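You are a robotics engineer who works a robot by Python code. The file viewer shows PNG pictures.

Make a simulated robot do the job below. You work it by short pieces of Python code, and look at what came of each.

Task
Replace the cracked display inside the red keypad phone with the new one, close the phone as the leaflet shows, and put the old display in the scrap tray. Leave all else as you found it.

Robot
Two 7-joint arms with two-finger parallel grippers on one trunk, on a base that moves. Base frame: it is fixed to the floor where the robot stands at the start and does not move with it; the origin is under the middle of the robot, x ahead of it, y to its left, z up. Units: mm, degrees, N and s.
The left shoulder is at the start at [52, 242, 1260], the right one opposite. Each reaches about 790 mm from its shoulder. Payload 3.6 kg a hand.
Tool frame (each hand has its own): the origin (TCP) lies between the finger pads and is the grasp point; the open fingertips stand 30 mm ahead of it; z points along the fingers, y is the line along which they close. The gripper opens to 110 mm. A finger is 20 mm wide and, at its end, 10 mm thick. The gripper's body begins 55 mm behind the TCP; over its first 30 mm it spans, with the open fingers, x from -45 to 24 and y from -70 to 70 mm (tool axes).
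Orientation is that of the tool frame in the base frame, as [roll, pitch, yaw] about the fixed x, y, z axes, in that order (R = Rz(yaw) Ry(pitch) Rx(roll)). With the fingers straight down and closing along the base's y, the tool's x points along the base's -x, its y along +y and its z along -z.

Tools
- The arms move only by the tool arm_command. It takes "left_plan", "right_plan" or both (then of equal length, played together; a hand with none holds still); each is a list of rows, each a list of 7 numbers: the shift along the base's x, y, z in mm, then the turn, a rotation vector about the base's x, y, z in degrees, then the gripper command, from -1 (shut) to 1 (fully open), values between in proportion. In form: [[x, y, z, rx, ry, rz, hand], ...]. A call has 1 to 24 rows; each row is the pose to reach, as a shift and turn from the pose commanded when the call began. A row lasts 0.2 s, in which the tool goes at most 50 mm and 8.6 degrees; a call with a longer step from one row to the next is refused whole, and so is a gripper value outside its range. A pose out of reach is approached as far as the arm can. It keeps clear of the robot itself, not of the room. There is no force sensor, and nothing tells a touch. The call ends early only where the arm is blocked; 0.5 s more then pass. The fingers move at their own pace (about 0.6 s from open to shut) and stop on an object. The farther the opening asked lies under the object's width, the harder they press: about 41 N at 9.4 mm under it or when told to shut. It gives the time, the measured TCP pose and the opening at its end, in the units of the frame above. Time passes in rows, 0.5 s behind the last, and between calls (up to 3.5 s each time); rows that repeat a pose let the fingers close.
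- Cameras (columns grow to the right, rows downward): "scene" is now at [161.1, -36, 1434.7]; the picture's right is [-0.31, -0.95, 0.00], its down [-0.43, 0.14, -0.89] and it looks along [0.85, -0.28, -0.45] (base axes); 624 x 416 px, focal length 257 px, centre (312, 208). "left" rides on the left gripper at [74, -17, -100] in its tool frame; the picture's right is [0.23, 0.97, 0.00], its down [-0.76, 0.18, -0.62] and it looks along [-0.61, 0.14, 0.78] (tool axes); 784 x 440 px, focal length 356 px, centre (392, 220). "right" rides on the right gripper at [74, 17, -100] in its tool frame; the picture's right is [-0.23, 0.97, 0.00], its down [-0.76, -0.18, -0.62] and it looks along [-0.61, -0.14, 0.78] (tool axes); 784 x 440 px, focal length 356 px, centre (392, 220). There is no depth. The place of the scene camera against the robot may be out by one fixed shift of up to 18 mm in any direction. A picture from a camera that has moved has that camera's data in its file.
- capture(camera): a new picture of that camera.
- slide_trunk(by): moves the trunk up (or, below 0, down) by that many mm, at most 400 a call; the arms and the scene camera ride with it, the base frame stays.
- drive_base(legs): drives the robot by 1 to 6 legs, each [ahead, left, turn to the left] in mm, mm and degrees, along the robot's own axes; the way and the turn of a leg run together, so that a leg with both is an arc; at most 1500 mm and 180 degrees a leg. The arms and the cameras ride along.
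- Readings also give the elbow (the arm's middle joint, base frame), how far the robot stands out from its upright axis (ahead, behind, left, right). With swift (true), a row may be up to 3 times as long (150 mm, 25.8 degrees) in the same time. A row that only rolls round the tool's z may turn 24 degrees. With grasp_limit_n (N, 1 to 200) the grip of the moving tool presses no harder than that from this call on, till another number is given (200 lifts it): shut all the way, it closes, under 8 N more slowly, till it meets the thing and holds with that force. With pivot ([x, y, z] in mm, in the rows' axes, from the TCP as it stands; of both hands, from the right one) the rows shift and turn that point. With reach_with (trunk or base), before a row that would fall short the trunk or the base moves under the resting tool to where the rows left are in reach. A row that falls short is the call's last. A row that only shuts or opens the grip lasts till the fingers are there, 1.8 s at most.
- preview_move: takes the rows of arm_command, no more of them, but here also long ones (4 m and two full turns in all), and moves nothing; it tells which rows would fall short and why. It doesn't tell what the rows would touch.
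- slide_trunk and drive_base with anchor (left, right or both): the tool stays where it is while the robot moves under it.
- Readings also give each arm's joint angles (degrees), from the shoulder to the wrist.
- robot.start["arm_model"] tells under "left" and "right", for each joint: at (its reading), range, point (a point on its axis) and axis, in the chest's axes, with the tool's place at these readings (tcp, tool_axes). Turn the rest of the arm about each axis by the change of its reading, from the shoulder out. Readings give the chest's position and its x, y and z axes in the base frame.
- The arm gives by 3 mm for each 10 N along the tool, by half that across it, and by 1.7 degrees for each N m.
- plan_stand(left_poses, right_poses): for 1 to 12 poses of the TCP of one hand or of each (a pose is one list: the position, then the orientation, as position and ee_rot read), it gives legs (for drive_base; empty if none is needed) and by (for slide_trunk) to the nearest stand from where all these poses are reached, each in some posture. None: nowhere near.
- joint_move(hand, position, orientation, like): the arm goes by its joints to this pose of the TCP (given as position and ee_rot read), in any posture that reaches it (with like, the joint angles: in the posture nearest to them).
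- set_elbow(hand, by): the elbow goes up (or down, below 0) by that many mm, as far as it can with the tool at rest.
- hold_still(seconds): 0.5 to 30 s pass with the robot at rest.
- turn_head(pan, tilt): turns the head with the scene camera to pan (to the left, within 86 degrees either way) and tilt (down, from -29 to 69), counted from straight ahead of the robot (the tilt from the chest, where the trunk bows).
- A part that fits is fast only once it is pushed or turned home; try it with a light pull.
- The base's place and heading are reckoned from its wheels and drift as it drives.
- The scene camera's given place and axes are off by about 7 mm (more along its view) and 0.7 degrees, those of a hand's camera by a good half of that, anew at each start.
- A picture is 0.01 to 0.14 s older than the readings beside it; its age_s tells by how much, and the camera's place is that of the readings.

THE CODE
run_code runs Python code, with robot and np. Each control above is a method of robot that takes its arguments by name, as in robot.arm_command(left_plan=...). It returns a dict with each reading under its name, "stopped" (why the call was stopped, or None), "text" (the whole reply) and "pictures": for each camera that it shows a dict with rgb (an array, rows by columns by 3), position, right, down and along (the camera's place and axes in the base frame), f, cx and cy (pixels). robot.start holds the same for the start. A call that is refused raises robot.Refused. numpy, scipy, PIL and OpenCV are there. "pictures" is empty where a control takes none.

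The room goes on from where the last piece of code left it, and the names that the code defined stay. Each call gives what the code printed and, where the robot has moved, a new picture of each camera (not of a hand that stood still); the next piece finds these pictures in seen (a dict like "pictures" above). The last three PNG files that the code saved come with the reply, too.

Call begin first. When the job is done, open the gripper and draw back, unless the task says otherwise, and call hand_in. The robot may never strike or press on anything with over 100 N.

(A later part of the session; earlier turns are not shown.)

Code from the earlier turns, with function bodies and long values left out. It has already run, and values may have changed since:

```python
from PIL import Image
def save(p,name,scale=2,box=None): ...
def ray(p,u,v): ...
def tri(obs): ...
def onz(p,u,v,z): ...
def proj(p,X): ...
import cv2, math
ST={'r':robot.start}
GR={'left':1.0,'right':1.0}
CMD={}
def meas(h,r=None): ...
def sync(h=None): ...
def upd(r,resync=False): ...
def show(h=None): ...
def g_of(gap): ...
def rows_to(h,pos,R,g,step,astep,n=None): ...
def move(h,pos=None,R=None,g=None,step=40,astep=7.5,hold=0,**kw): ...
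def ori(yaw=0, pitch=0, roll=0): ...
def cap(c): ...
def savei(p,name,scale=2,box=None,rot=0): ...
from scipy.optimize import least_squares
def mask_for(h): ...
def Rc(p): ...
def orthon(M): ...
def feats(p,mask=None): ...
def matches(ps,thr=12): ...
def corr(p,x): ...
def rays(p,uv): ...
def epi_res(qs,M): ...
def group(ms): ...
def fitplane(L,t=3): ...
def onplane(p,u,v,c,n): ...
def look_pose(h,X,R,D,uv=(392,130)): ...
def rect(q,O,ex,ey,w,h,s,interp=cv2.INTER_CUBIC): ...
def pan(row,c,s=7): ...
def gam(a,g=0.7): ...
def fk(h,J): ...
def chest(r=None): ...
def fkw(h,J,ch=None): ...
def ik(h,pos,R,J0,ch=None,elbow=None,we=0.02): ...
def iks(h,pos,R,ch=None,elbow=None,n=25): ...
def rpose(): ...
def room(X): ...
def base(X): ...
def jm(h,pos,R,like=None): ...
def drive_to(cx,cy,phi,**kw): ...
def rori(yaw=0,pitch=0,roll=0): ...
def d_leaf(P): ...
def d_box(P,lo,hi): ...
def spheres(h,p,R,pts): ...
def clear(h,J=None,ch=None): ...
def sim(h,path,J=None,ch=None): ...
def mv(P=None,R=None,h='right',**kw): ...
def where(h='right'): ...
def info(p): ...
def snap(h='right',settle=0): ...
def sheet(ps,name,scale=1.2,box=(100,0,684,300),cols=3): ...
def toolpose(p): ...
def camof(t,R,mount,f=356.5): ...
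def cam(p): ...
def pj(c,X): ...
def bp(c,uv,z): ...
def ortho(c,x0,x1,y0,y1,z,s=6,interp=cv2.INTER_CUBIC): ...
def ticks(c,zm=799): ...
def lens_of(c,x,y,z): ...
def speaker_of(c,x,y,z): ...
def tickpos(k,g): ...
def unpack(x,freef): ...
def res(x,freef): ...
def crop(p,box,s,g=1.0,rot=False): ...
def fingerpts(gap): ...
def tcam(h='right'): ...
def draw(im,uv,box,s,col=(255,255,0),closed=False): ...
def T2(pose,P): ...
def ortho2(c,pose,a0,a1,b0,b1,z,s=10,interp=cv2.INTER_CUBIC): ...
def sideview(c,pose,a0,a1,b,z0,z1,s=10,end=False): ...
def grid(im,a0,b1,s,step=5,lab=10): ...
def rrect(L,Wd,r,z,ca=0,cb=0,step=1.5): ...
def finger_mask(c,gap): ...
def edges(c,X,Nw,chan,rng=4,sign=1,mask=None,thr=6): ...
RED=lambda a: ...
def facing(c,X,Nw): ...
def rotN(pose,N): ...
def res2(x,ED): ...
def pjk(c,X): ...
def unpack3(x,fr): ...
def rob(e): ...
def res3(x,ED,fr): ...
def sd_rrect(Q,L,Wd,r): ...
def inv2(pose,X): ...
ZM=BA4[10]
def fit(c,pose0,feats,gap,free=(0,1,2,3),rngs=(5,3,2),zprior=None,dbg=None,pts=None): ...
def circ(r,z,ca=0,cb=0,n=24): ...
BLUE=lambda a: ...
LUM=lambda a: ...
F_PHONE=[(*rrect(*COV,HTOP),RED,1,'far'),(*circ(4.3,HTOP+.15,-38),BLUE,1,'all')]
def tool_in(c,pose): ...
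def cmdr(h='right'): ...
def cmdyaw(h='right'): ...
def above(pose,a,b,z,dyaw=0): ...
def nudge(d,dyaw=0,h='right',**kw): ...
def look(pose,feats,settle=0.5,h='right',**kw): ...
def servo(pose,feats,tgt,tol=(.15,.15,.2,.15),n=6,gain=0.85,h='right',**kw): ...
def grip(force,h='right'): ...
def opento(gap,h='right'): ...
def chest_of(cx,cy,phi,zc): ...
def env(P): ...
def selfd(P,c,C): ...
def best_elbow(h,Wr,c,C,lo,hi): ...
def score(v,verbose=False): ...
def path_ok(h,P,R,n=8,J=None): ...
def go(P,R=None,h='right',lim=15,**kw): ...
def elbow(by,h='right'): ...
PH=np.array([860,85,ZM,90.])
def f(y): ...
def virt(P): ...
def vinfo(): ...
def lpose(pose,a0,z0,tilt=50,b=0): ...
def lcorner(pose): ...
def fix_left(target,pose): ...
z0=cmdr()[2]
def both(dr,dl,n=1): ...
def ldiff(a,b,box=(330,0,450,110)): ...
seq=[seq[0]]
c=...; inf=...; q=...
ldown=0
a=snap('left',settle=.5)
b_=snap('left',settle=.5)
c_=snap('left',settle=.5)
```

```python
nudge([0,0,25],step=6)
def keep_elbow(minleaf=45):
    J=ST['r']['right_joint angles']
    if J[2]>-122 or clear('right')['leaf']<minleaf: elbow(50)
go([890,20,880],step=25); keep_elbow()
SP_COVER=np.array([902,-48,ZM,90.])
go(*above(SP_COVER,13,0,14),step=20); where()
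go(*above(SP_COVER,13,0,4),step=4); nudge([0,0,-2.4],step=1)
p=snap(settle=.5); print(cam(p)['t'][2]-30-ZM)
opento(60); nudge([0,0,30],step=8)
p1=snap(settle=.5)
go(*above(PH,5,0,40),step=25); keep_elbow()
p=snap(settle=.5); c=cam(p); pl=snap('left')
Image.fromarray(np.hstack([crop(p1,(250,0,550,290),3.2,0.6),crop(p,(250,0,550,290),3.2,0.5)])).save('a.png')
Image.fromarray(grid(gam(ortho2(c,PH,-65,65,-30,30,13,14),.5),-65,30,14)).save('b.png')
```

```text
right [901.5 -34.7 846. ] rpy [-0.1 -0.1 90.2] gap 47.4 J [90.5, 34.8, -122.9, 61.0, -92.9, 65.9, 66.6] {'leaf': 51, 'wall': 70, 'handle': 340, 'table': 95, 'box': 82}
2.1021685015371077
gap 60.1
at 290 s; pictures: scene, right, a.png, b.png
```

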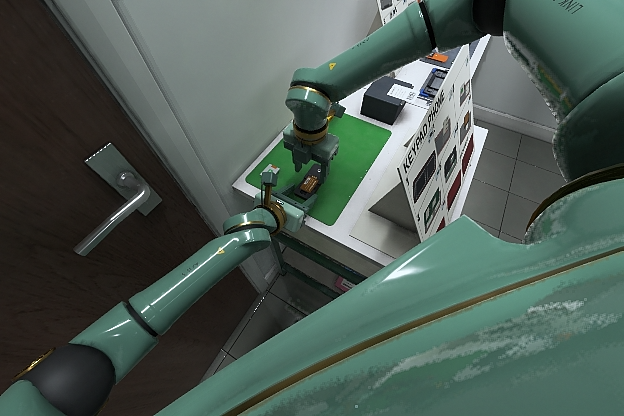

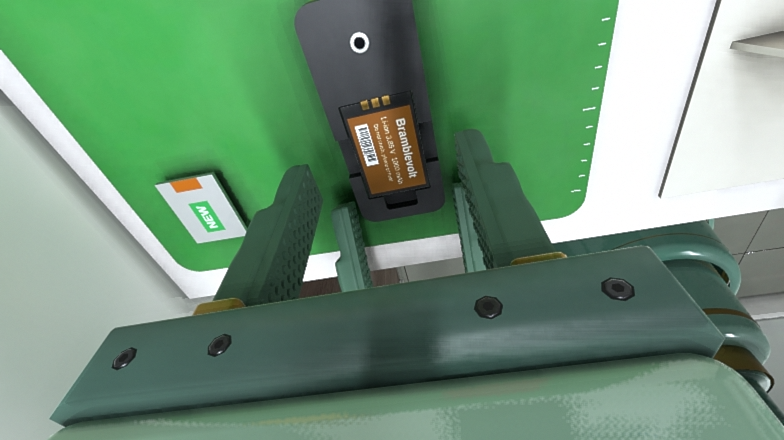

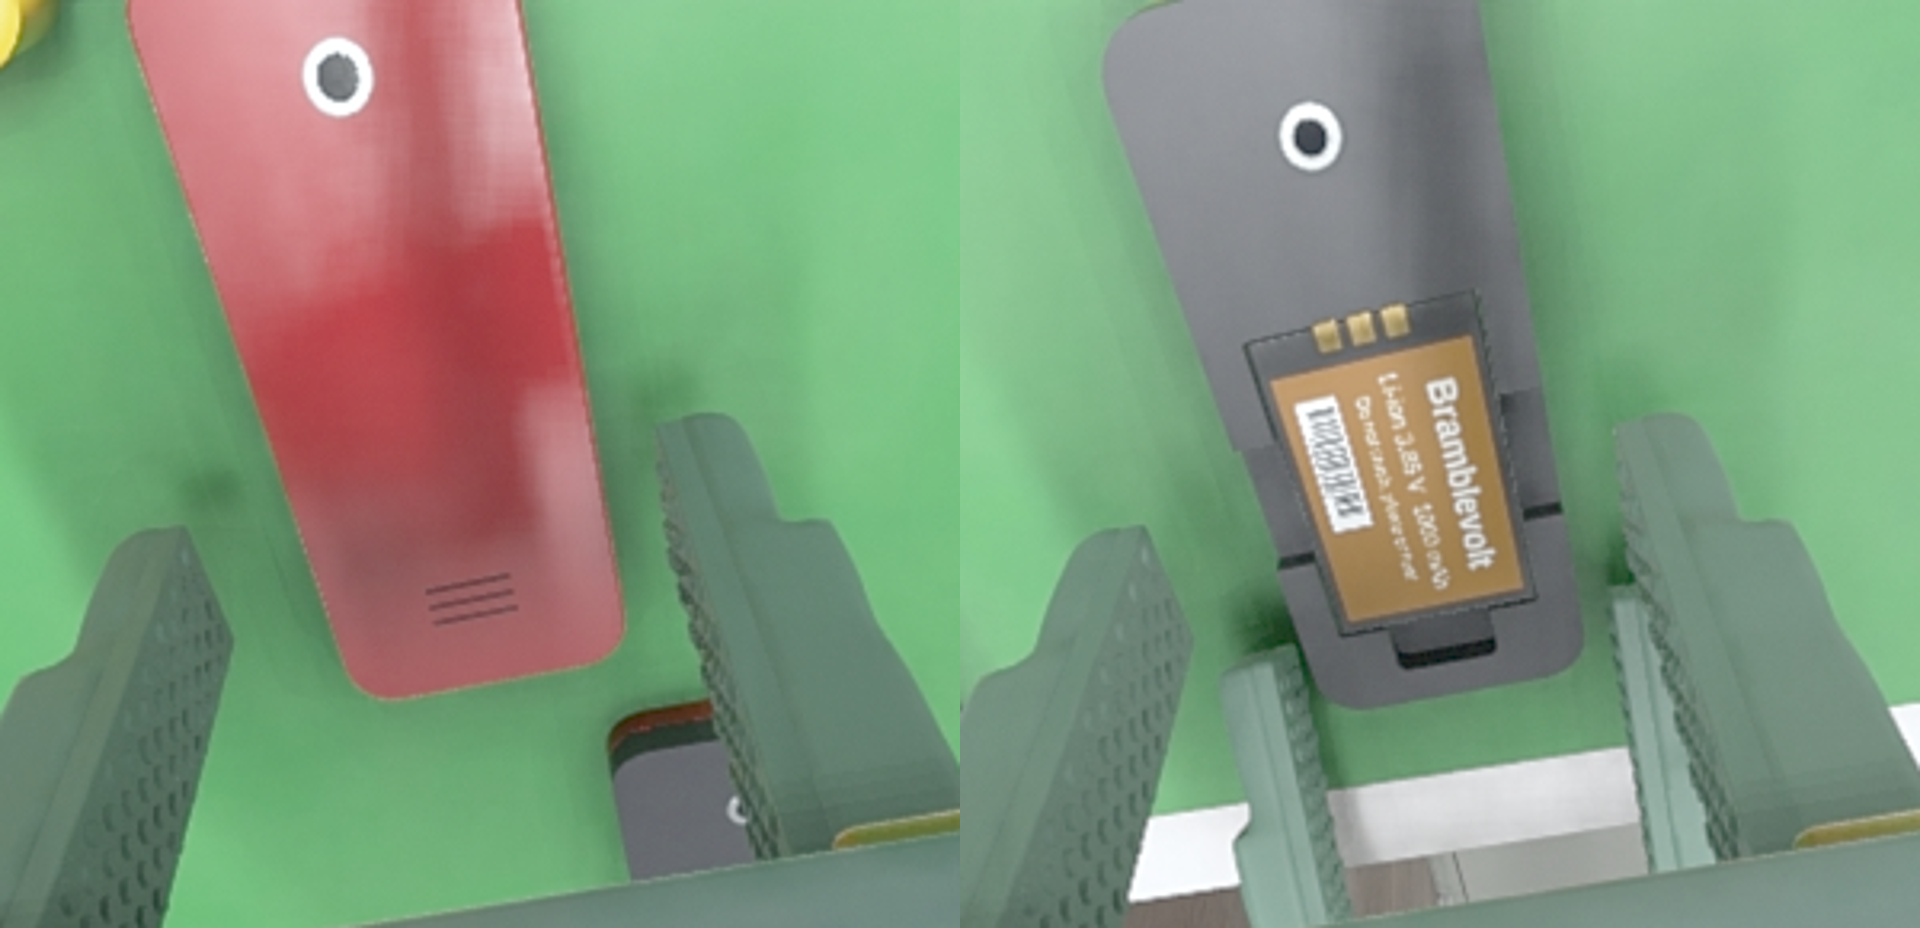

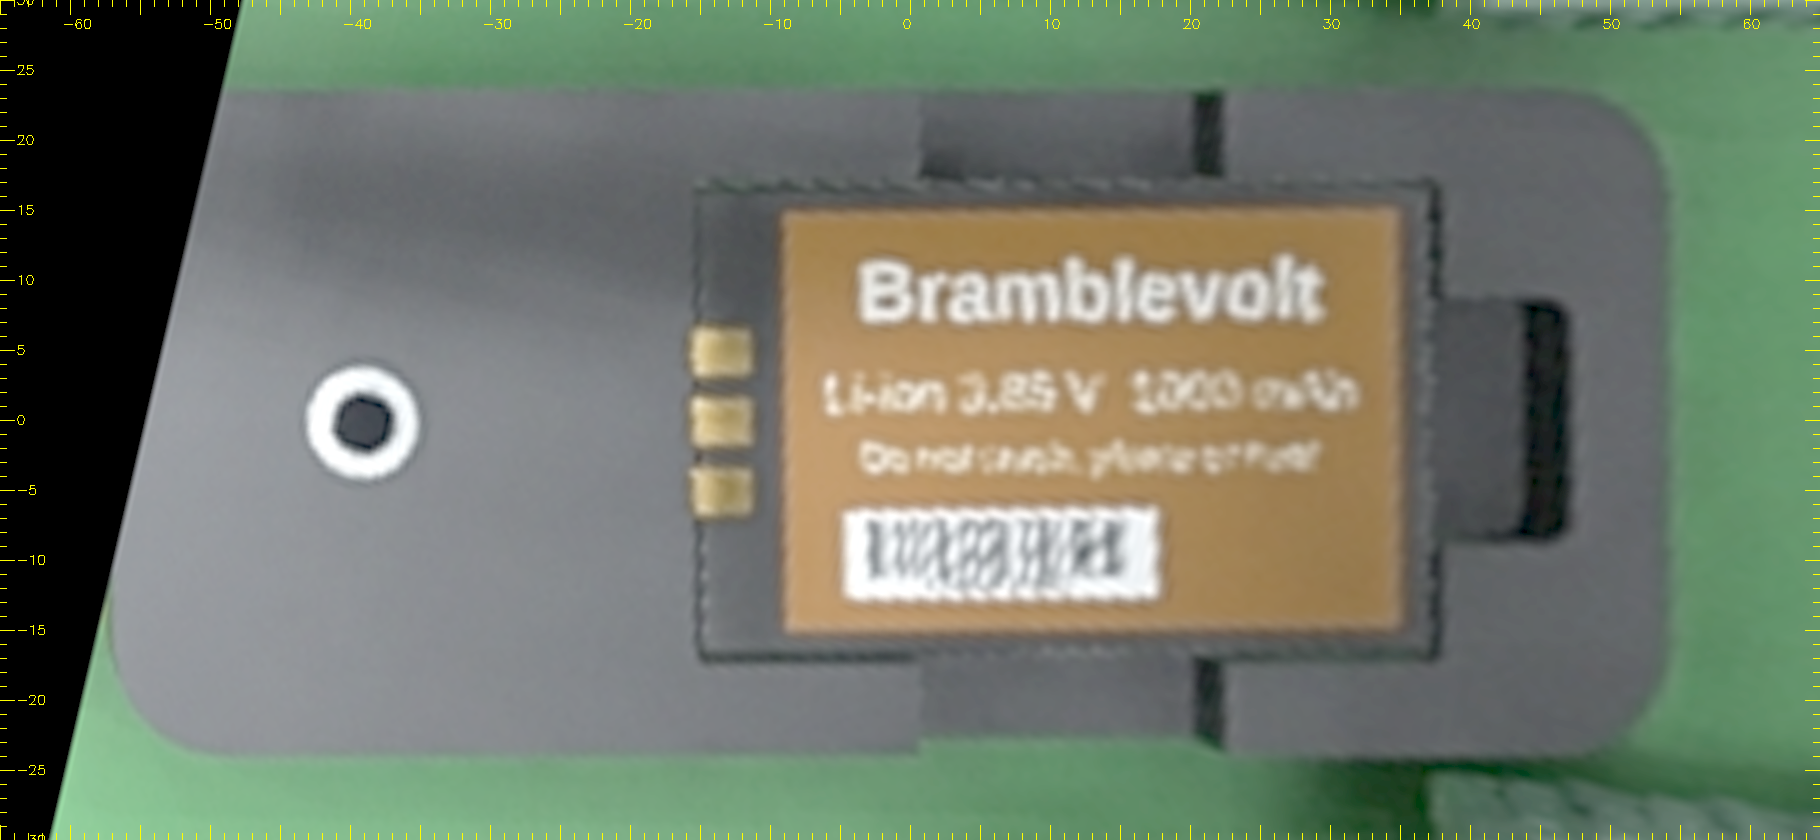

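```python
NG_=lambda a:(a[...,0]+a[...,2])/2-a[...,1]     # 'not green'
ORG=lambda a:a[...,0]-a[...,2]
def cut(PN_,fn):
    P,N=PN_; k=fn(P,N); return P[k],N[k]
def frame_feats(L=112,Wd=48,r=8,z=13,la=-38):
    return [(*cut(rrect(L,Wd,r,z),lambda P,N:(P[:,0]<0)|(P[:,0]>26)),NG_,1,'far'),(*circ(4.05,z+.1,la),LUM,1,'all')]
def multi(cs,pose0,builder,p0,rngs=(4,2),fixz=True):
    """joint fit over views: shared pose + shape, a shift per view (prior 0.5 mm)"""
    n=len(cs); x=np.r_[pose0[0],pose0[1],pose0[3],p0,np.zeros(3*n)]; k=3+len(p0)
    def ps(x,i): return np.array([x[0],x[1],pose0[2],x[2]])+np.r_[x[k+3*i:k+3+3*i],0]
    for rg in rngs:
        F=builder(*x[3:k]); OB=[]
        for i,c in enumerate(cs):
            m=finger_mask(c,c['gap']); m=np.minimum(m,c.get('mask',m))
            for j,(P,N,ch,sg,mode) in enumerate(F):
                X=T2(ps(x,i),P);Nw=rotN(ps(x,i),N);E,nn,ok,st=edges(c,X,Nw,ch,rg,sg,m);fc=facing(c,X,Nw)
                if mode=='far': ok&=fc<0.02
                if mode=='near': ok&=fc>0.05
                OB.append((i,j,ok,E,nn,len(P)))
        def f(y):
            F=builder(*y[3:k]); e=[y[k:]/0.5]
            for i,j,ok,E,nn,l in OB: e.append(rob(((pj(cs[i],T2(ps(y,i),F[j][0][ok]))-E[ok])*nn[ok]).sum(1)/0.3))
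            return np.concatenate(e)
        s=least_squares(f,x,diff_step=None); x=s.x
    sd=np.sqrt(np.diag(np.linalg.pinv(s.jac.T@s.jac)))
    print('pose',x[:3],'shape',x[3:k],'sd',sd[3:k],'n',len(s.fun),'med',np.median(abs(s.fun)).round(2)*0.3); print(' shifts',x[k:].reshape(-1,3).T)
    return np.array([x[0],x[1],pose0[2],x[2]]),x[3:k],[ps(x,i) for i in range(n)]
def rr_fixed(L,Wd,r,z,ca=0,cb=0,na=30,nb=12,nc=5):
    P=[];N=[]
    for sg in (1,-1):
        for a in np.linspace(-L/2+r+1,L/2-r-1,na): P.append([a,sg*Wd/2]);N.append([0,sg])
        for b in np.linspace(-Wd/2+r+1,Wd/2-r-1,nb): P.append([sg*L/2,b]);N.append([sg,0])
    for sa in (1,-1):
        for sb in (1,-1):
            for t in np.radians(np.linspace(12,78,nc)): P.append([sa*(L/2-r+r*np.cos(t)),sb*(Wd/2-r+r*np.sin(t))]);N.append([sa*np.cos(t),sb*np.sin(t)])
    P=np.array(P)+[ca,cb];N=np.array(N,float); return np.c_[P,np.full(len(P),z)],np.c_[N,np.zeros(len(N))]
def camg(p): c=cam(p); c['gap']=p['gap']; return c
def survey(pose,views,gap=100):
    out=[]; opento(gap)
    for a,b,z,dy,pit in views:
        try: go(T2(pose,[a,b,z+30]),rori(pose[3]+dy,pit)); keep_elbow(30)
        except RuntimeError as e: print(e); continue
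        out.append(camg(snap(settle=.5)))
    return out
FV=survey(PH,[(-10,0,35,0,0),(-25,0,30,0,0),(-20,-15,40,35,0),(-20,15,40,-35,0),(-5,0,60,0,0)],gap=90)
KEEP=np.ones(104,bool); P_,_=rr_fixed(112,48,8,13); KEEP=(P_[:,0]<0)|(P_[:,0]>26)
def b_frame(L,Wd,r,z,la,lr,lz,bl,bw,bc,bcb,bz):
    P,N=rr_fixed(L,Wd,r,z); return [(P[KEEP],N[KEEP],NG_,1,'far'),(*circ(lr,lz,la),LUM,1,'all'),(*rr_fixed(bl,bw,0,bz,bc,bcb,16,10,0),ORG,1,'all')]
q,sh,pss=multi(FV,PH+[0,-1.2,0,0],b_frame,[112,48,8,13,-38,4,13.1,44.4,30.3,14.5,0,13],rngs=(5,3,2))
sheet(FV,'a.png',1.2,box=(150,0,650,290))
```

```text
gap 90.4
right [844.9  64.5 873.9] rpy [-0.  -0.1 55.2] gap 90.4 J [108.6, 36.2, -143.0, 96.8, -96.0, 51.3, 135.6] {'leaf': 70, 'wall': 119, 'handle': 264, 'table': 122, 'box': 203}
elbow [ 647.4    7.4 1269.8]
pose [860.92  83.7   90.23] shape [111.7   47.84   8.33  12.64 -37.88   3.9   12.4   44.19  30.19  14.48   0.09  12.46] sd [0.64 0.27 0.12 0.95 0.22 0.03 0.95 0.25 0.17 0.1  0.02 0.94] n 679 med 0.11699999999999999
 shifts [[ 0.17 -0.14 -0.11 -0.23  0.31]
 [ 0.64  0.26 -0.5  -0.77  0.37]
 [ 0.23  0.3  -0.68 -0.23  0.38]]
at 301 s; pictures: scene, right, a.png
```

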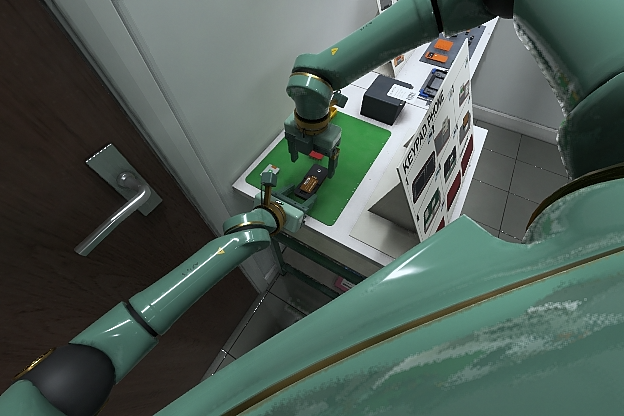

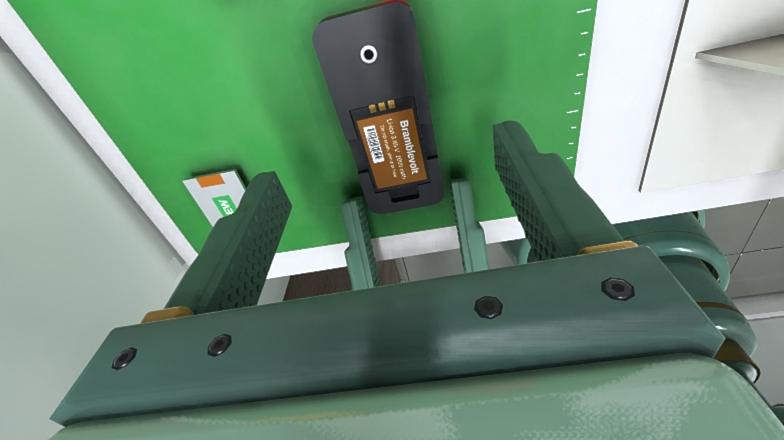

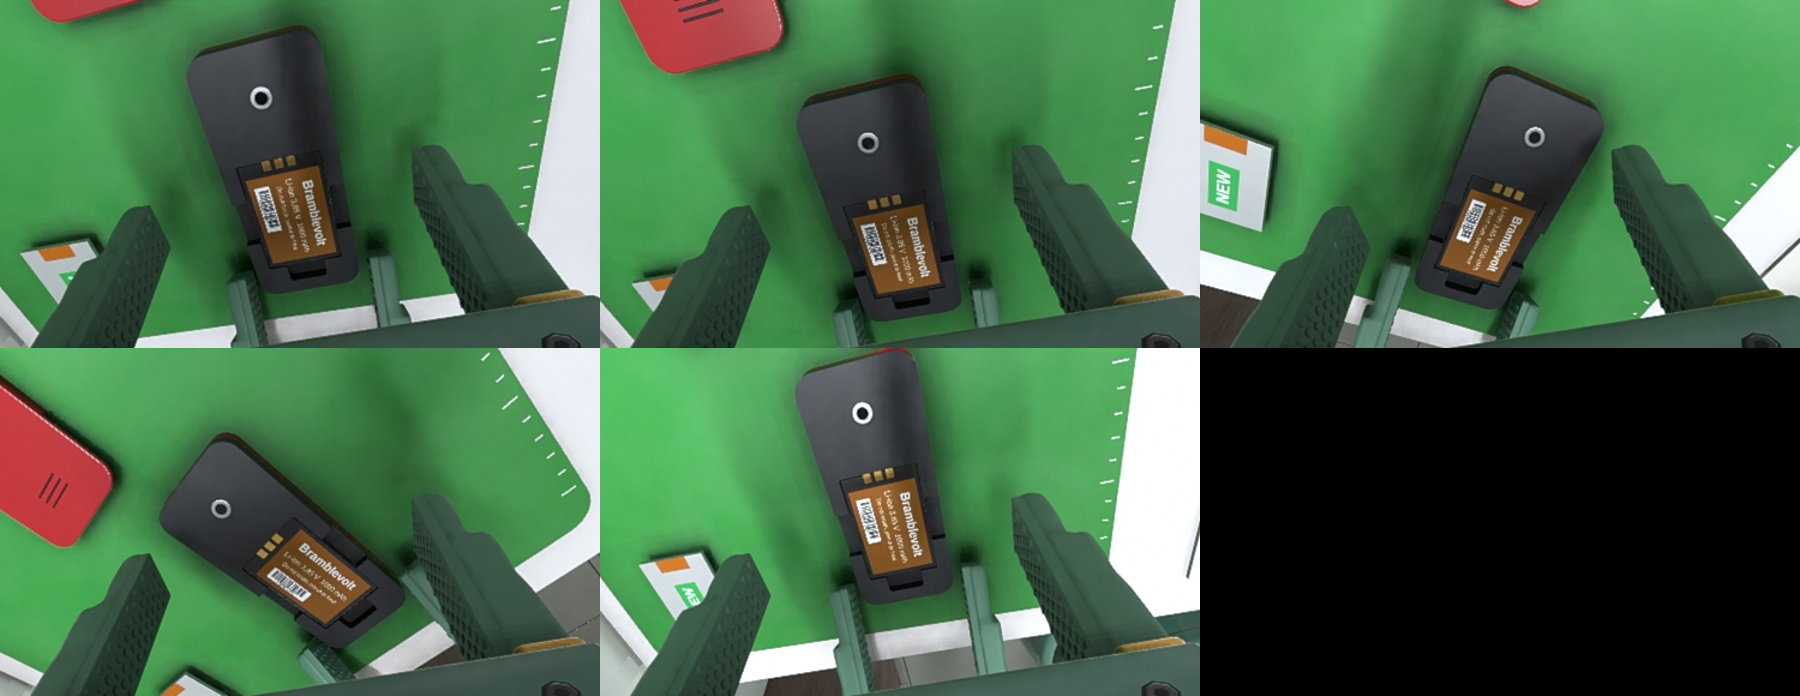

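```python
PH=q.copy(); SH_FR=sh.copy(); SH_FR[[3,6,11]]+=0.26
_f=b_frame(*SH_FR); F_FRAME=_f[:2]; F_BATT=_f[2:]; F_FB=_f
go(*above(PH,5,0,30),g=g_of(53)); keep_elbow()
print(lcorner(PH)); grip(20,'left'); print(lcorner(PH))
p,c,q,inf=look(PH,F_FB); print(q-PH,inf); PH[[0,1,3]]=q[[0,1,3]]
go(*above(PH,13,0,9.6),step=6)
p,c,q,cur=servo(PH,F_FB,[13,0,9.4,0],tol=(.3,.5,.45,.5),n=16,gain=0.5)
assert abs(cur[0]-13)<.5 and 8.7<cur[2]<10.2
grip(15)
p,c,q,inf=look(PH,F_FB); print(tool_in(c,q),inf); INH_BATT=tool_in(c,q); BATT_SEATED=c
def pull(pose,Fpart,Fbase,nmax=10,thr=1.2,dr=0.6,dl=0.5):
    global ldown
    ldown=0; seq=[snap('left')]
    for k in range(nmax):
        both([0,0,dr],[0,0,-dl]); ldown+=dl
        p,c,q1,i1=look(pose,Fpart,rngs=(8,4,2)); t1=tool_in(c,q1)
        q2,i2=fit(c,pose,Fbase,p['gap'],rngs=(8,4,2)); t2=tool_in(c,q2); seq.append(snap('left'))
        print(round((k+1)*(dr+dl),1),'part',t1[:4],i1['rms'],'base',t2[:4],i2['rms'],'gaps',p['gap'],ST['r']['left_finger_gap'],'left z',lcorner(pose)[2].round(1))
        if k==0: d0=t2[2]-t1[2]; z00=t1[2]
        if t2[2]-t1[2]>thr or t1[2]-z00>1.5: break
    both([0,0,0],[0,0,ldown]); ldown=0
    Image.fromarray(np.hstack([crop(a,(300,0,490,240),3,0.6) for a in (seq[0],seq[-1])]+[crop(p,(280,20,500,260),3,0.6)])).save('a.png')
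pull(PH,F_BATT,F_FRAME)
```

```text
[47.    1.04  1.73]
gap 47.5
[46.86  1.02  2.17]
[ 0.18 -0.2  -0.73  0.04] {'n': 129, 'rms': 0.12, 'sd': array([0.04, 0.06, 0.13, 0.07])}
  at [13.5  -0.11  9.89 -0.19 -0.17 -0.08] 128 0.12
  at [13.41 -0.14  9.92 -0.17 -0.18 -0.08] 130 0.12
  at [13.16 -0.36  9.42  0.36 -0.04 -0.23] 129 0.12
gap 33.2
[13.33 -0.    9.78  0.48 -0.1  -0.02] {'n': 88, 'rms': 0.13, 'sd': array([0.06, 0.06, 0.12, 0.1 ])}
1.1 part [12.45  0.12  9.63  0.12] 0.02 base [12.87  0.27 10.35  0.27] 0.1 gaps 33.2 47.5 left z 2.1
2.2 part [12.44  0.11  9.64  0.11] 0.02 base [12.8  -0.2  10.87  0.28] 0.11 gaps 33.2 47.5 left z 2.1
at 314 s; pictures: scene, right, left, a.png
```

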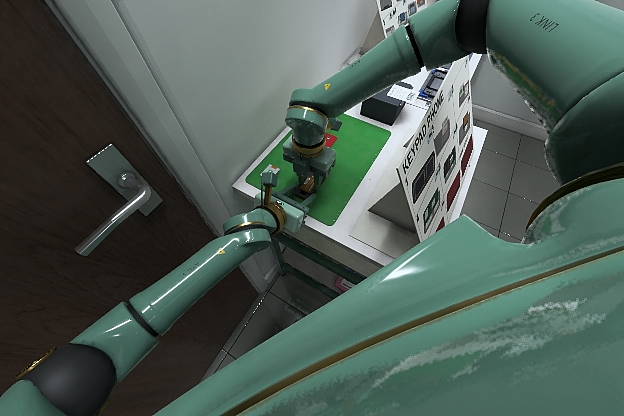

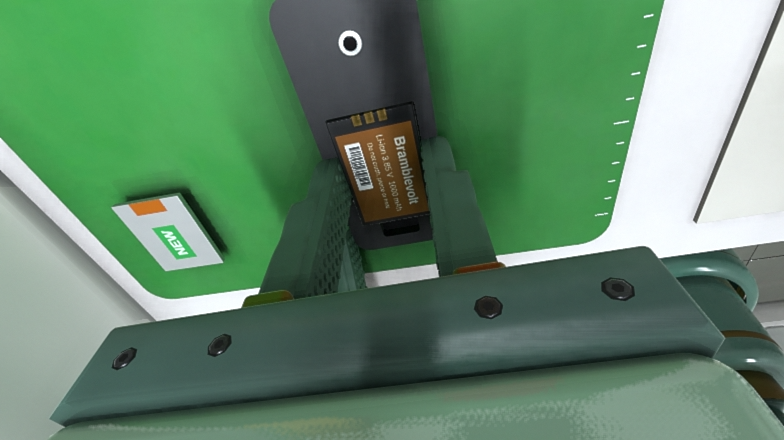

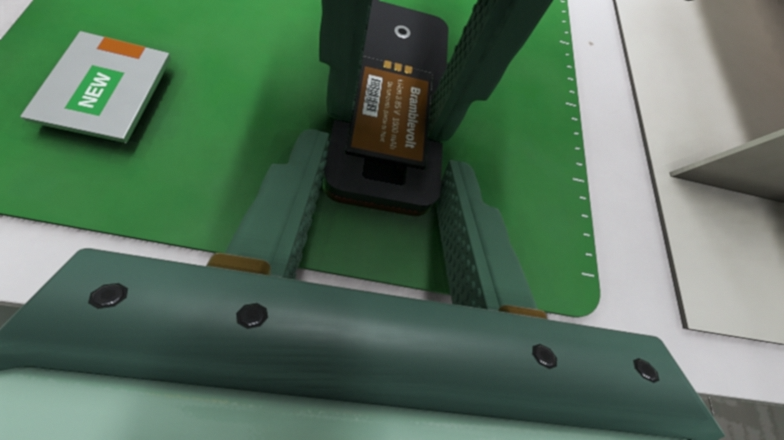

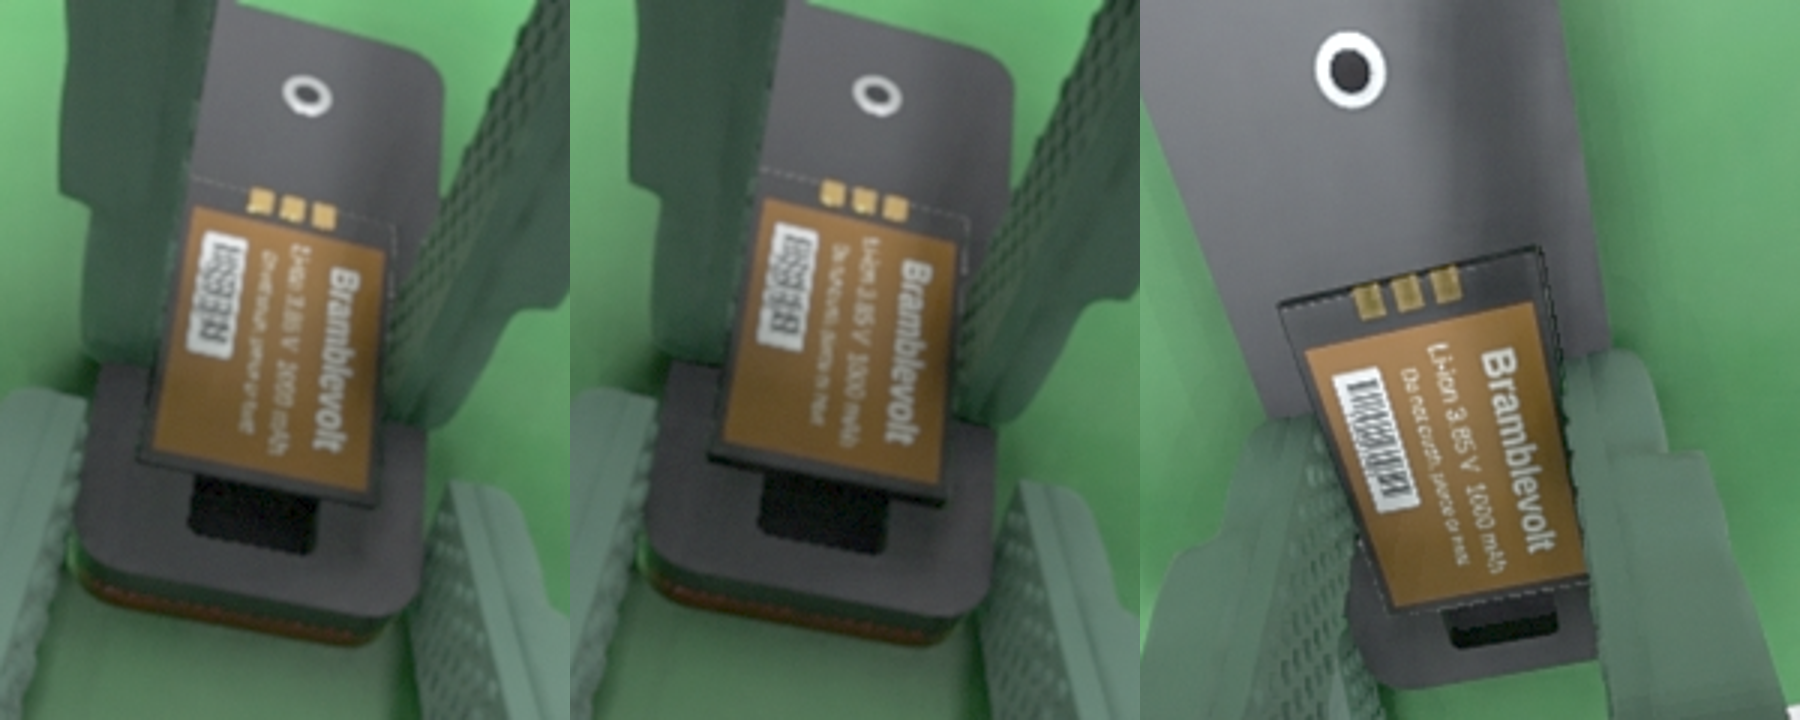

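```python
nudge([0,0,6],step=1.5); nudge([0,0,22],step=8)
SP_BATT=np.array([930,35,ZM-8,90.])   # phone-frame pose of the parked battery (its centre is at a=13)
go(*above(SP_BATT,13,0,35),step=20); keep_elbow()
go(*above(SP_BATT,13,0,13),step=6); nudge([0,0,-3.6],step=1)
p=snap(settle=.5); print(cam(p)['t'][2]-30-ZM)
opento(46); nudge([0,0,30],step=8)
p,c,q,inf=look(SP_BATT,F_BATT); print(q,inf); SP_BATT=q.copy()
FV2=survey(PH,[(5,0,30,0,0),(-15,0,30,0,0)],gap=80)
ims=[]
for c in FV2:
    q,inf=fit(c,PH,F_FRAME,c['gap']); print(q-PH,inf); ims.append(grid(gam(ortho2(c,q,-65,65,-27,27,12.9,14),.5),-65,27,14))
Image.fromarray(np.vstack(ims)).save('a.png'); FRAME_SEATED_L=snap('left')
```

```text
right [930.7  50.4 860.7] rpy [ 0.  0. 90.] gap 33.2 J [104.1, 20.7, -146.6, 71.8, -71.1, 51.1, 81.4] {'leaf': 112, 'wall': 42, 'handle': 252, 'table': 110, 'box': 163}
elbow [ 716.3   55.4 1247.4]
1.7090133267663532
gap 46.1
[929.62  37.11 795.87  90.05] {'n': 52, 'rms': 0.01, 'sd': array([0.07, 0.16, 0.33, 0.18])}
gap 80.2
[-0.6   0.14 -0.17 -0.09] {'n': 78, 'rms': 0.06, 'sd': array([0.07, 0.07, 0.13, 0.12])}
[-1.34  0.78 -0.24 -0.05] {'n': 81, 'rms': 0.11, 'sd': array([0.06, 0.1 , 0.15, 0.11])}
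at 328 s; pictures: scene, right, a.png
```

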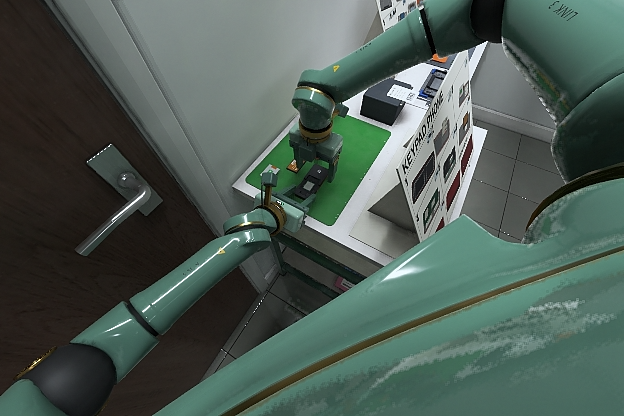

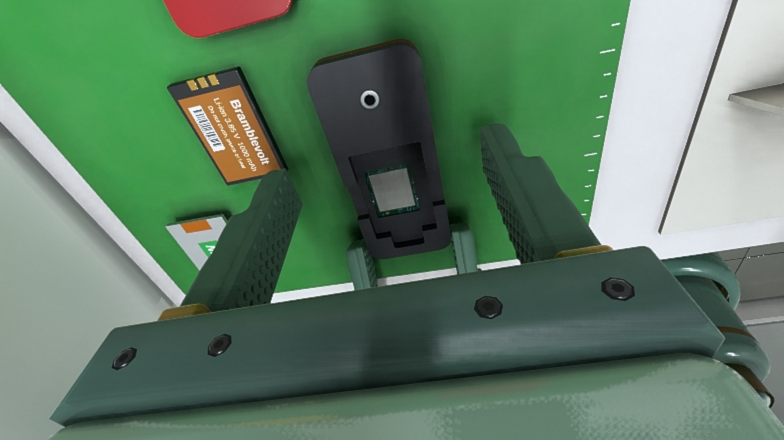

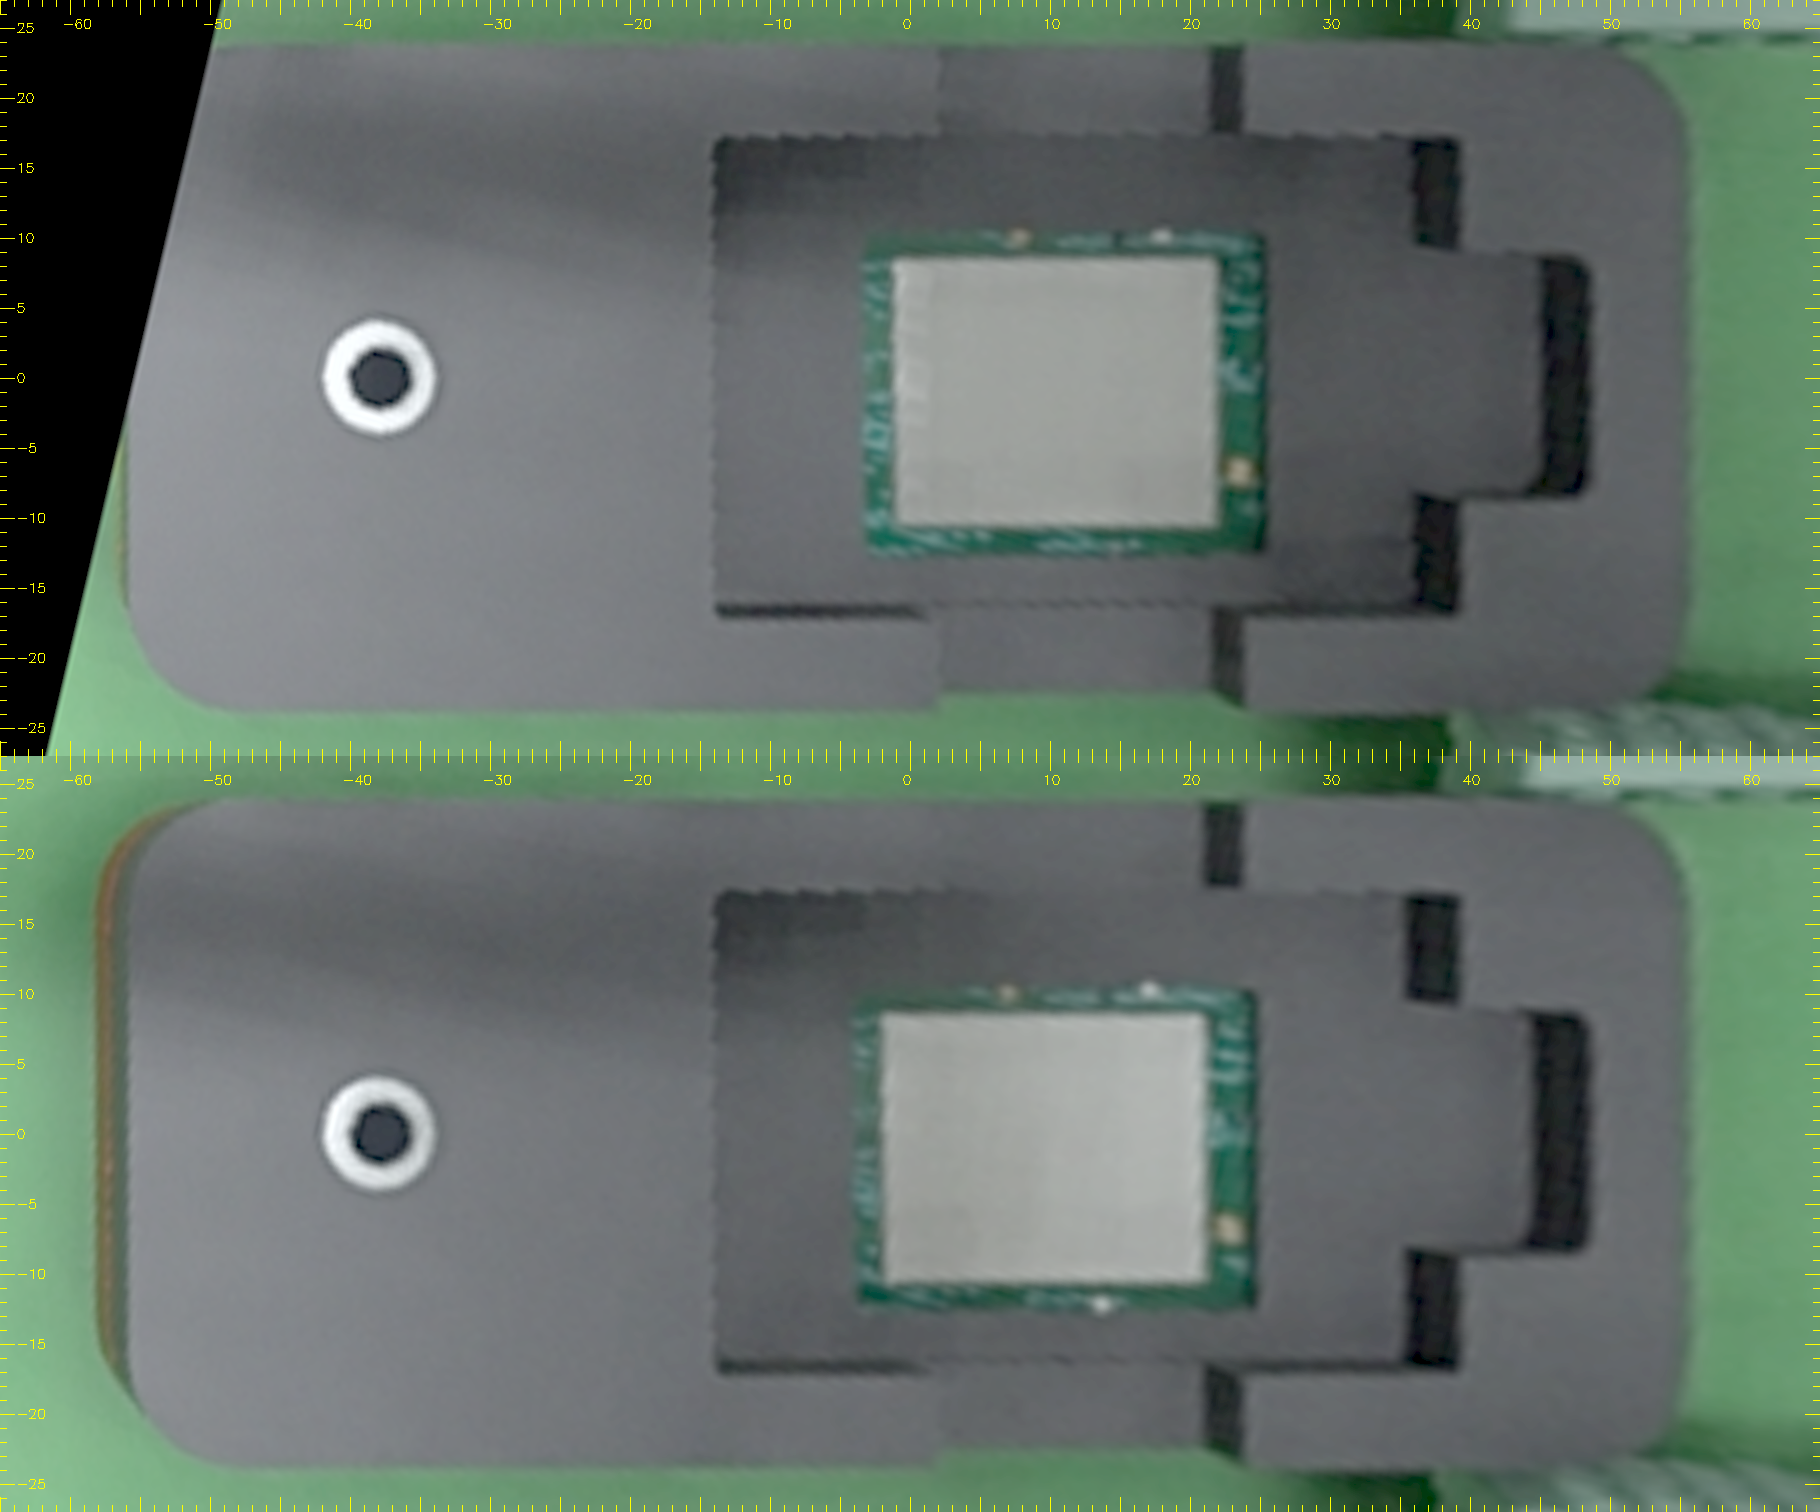

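```python
go(*above(PH,5,0,30),g=g_of(56)); keep_elbow()
opento(56,'left'); fix_left([42,0,1.5],PH)
for k in range(4):
    l=lcorner(PH)
    if abs(l[1])<1 and l[2]<1.3 and abs(l[0]-42)<1.2: break
    nudge(rotN(PH,(np.array([42,0,0.6])-l)*0.6),h='left'); print(lcorner(PH))
grip(25,'left'); print(lcorner(PH))
F_CAN=[(*rr_fixed(24.2,20.1,0,6.4,13.9,-1.9,12,10,0),lambda a:a[...,0],1,'all')]
p,c,q,inf=look(PH,F_FRAME); print(q-PH,inf); PH[[0,1,3]]=q[[0,1,3]]
q2,inf=fit(c,q,F_CAN,p['gap']); print('can',q2-q,inf)
go(*above(PH,7,0,7.2),step=6)
p,c,q,cur=servo(PH,F_FRAME,[7,0,6.9,0],tol=(1,.5,.35,.5),n=16,gain=0.5)
assert 6.3<cur[2]<7.6
grip(32)
pull(PH,F_FRAME,F_CAN,nmax=12)
```

```text
gap 55.5
left corner [42.45  0.31  1.87]
[42.55  0.9  -1.25]
gap 47.6
[42.55  0.55 -1.07]
[-0.55 -0.13 -0.44 -0.3 ] {'n': 76, 'rms': 0.12, 'sd': array([0.07, 0.07, 0.14, 0.12])}
can [ 0.3   1.04 -1.9   0.  ] {'n': 44, 'rms': 0.11, 'sd': array([0.14, 0.35, 0.64, 0.4 ])}
  at [ 8.67  0.52  7.76 -0.11  0.17 -0.14] 76 0.13
  at [ 7.93  0.1   6.94 -0.05  0.05 -0.13] 77 0.12
gap 47.2
1.1 part [ 7.52 -0.06  6.47 -0.08] 0.12 base [ 6.65  0.14  7.84 -0.07] 0.01 gaps 47.2 47.6 left z -0.9
at 340 s; pictures: scene, right, left, a.png
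```

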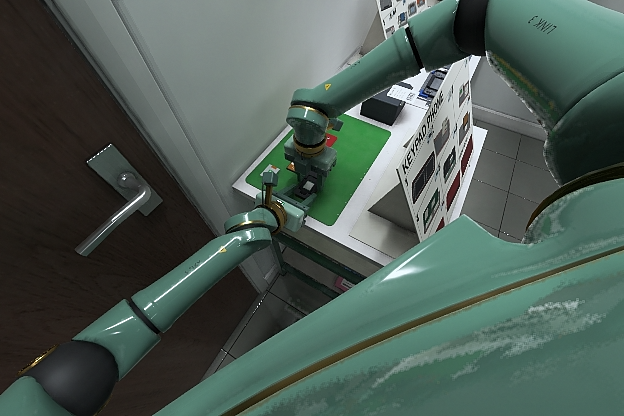

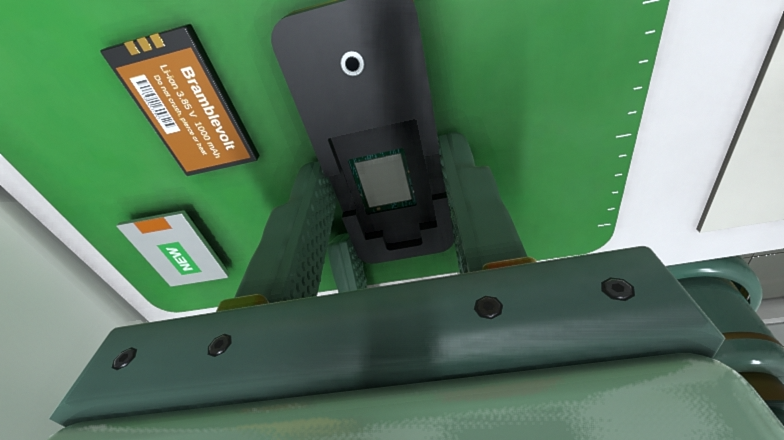

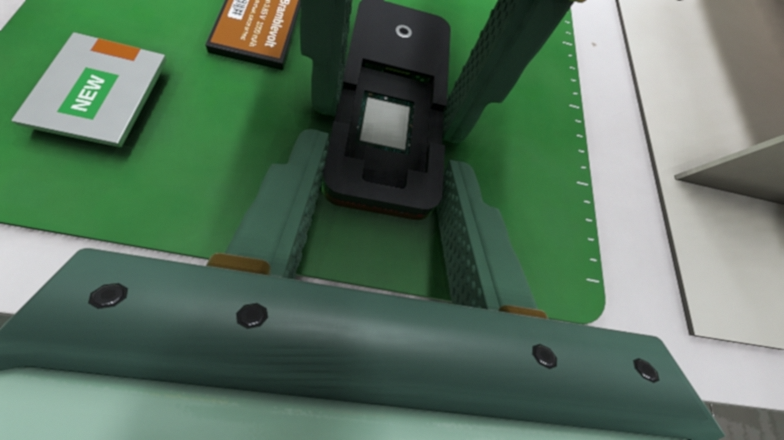

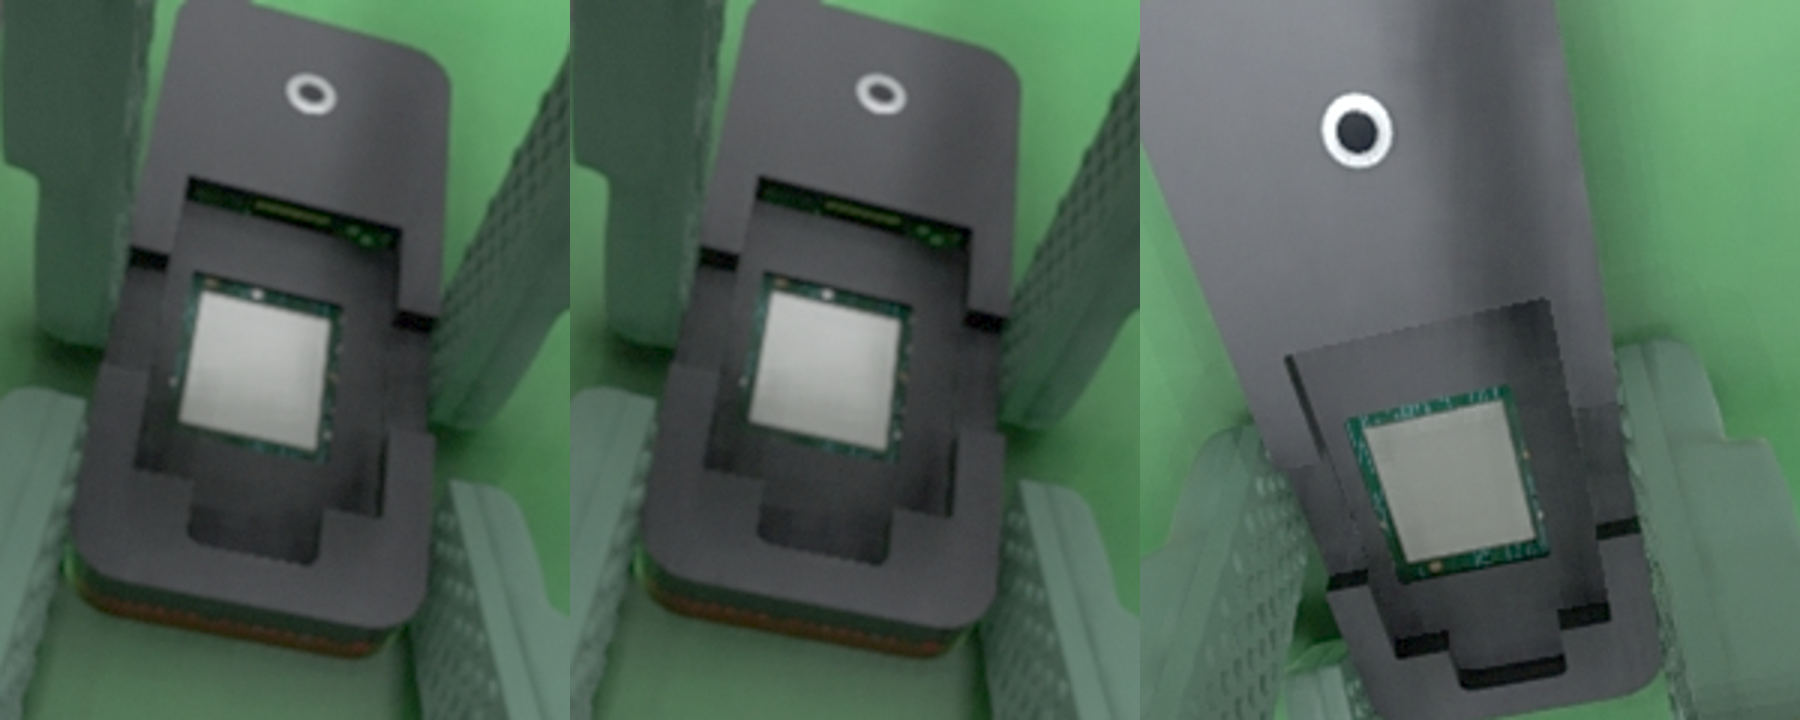

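```python
def track(a,b,cx,cy,hw,hh=None,sr=12):
    hh=hh or hw
    A=cv2.cvtColor(np.asarray(a['rgb']).astype('uint8'),cv2.COLOR_RGB2GRAY).astype('f4');B_=cv2.cvtColor(np.asarray(b['rgb']).astype('uint8'),cv2.COLOR_RGB2GRAY).astype('f4')
    B_=cv2.copyMakeBorder(B_,sr,sr,sr,sr,cv2.BORDER_REPLICATE)
    T=A[cy-hh:cy+hh,cx-hw:cx+hw]; S_=B_[cy-hh:cy+hh+2*sr,cx-hw:cx+hw+2*sr]; m=cv2.matchTemplate(S_,T,cv2.TM_CCOEFF_NORMED)
    i,j=np.unravel_index(m.argmax(),m.shape); o=[0,0]
    if 0<j<m.shape[1]-1: o[0]=.5*(m[i,j-1]-m[i,j+1])/(m[i,j-1]-2*m[i,j]+m[i,j+1])
    if 0<i<m.shape[0]-1: o[1]=.5*(m[i-1,j]-m[i+1,j])/(m[i-1,j]-2*m[i,j]+m[i+1,j])
    return np.array([j-sr+o[0],i-sr+o[1]])
L0=snap('left'); R0=snap(); zc0=cmdr()[2]; ldown=0
def pull2(n,dr=0.7,dl=0.5):
    global ldown
    for k in range(n):
        both([0,0,dr],[0,0,-dl]); ldown+=dl
        p=snap(settle=.5); l=snap('left'); a=track(L0,l,404,31,13); b=track(L0,l,385,124,27,31); e=track(L0,l,380,213,40,9); rl=track(R0,p,352,63,18)
        print(round(cmdr()[2]-zc0+ldown,1),'L lens',a,'L can',b,'L end',e,'R lens',rl,'hand dz',round(cam(p)['t'][2]-zc0,1),'left z',lcorner(PH)[2].round(1),p['gap'],l['gap'])
        if abs(a[1])>3 or abs(b[1])>2.5: break
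    Image.fromarray(np.hstack([crop(a,(300,0,490,240),3,0.6) for a in (L0,l)]+[crop(p,(280,20,500,260),3,0.6)])).save('a.png')
pull2(11)
```

```text
1.2 L lens [-0.01 -0.01] L can [-0. -0.] L end [-0.33  0.14] R lens [ 0.01 -0.01] hand dz -0.1 left z 0.9 47.2 47.6
2.4 L lens [-0.02  0.02] L can [-0. -0.] L end [-0.66  0.07] R lens [-0.    0.01] hand dz -0.4 left z 1.2 47.2 47.6
3.6 L lens [ 0.01 -0.02] L can [ 0.01 -0.01] L end [-0.66  0.08] R lens [-0.    0.04] hand dz 1.0 left z 1.0 47.2 47.6
4.8 L lens [-0.   -0.01] L can [ 0.   -0.02] L end [-0.37  0.15] R lens [0.   0.12] hand dz 0.6 left z 0.7 47.0 47.6
6.0 L lens [ 0.01 -0.03] L can [-0.   -0.02] L end [-0.43  0.18] R lens [-0.01  0.15] hand dz 0.7 left z 0.9 47.0 47.6
7.2 L lens [ 0.02 -0.06] L can [ 0.02 -0.04] L end [-1.07  0.17] R lens [-0.01  0.34] hand dz 1.3 left z 1.3 47.1 47.6
8.4 L lens [ 0.09 -0.73] L can [ 0.11 -0.33] L end [-1.4   0.24] R lens [0.01 0.61] hand dz 1.7 left z 1.5 47.1 47.6
9.6 L lens [ 1.05 -3.39] L can [ 0.25 -1.59] L end [1.55 1.09] R lens [0.   1.51] hand dz 2.7 left z 0.8 47.1 47.6
at 347 s; pictures: scene, right, a.png
```

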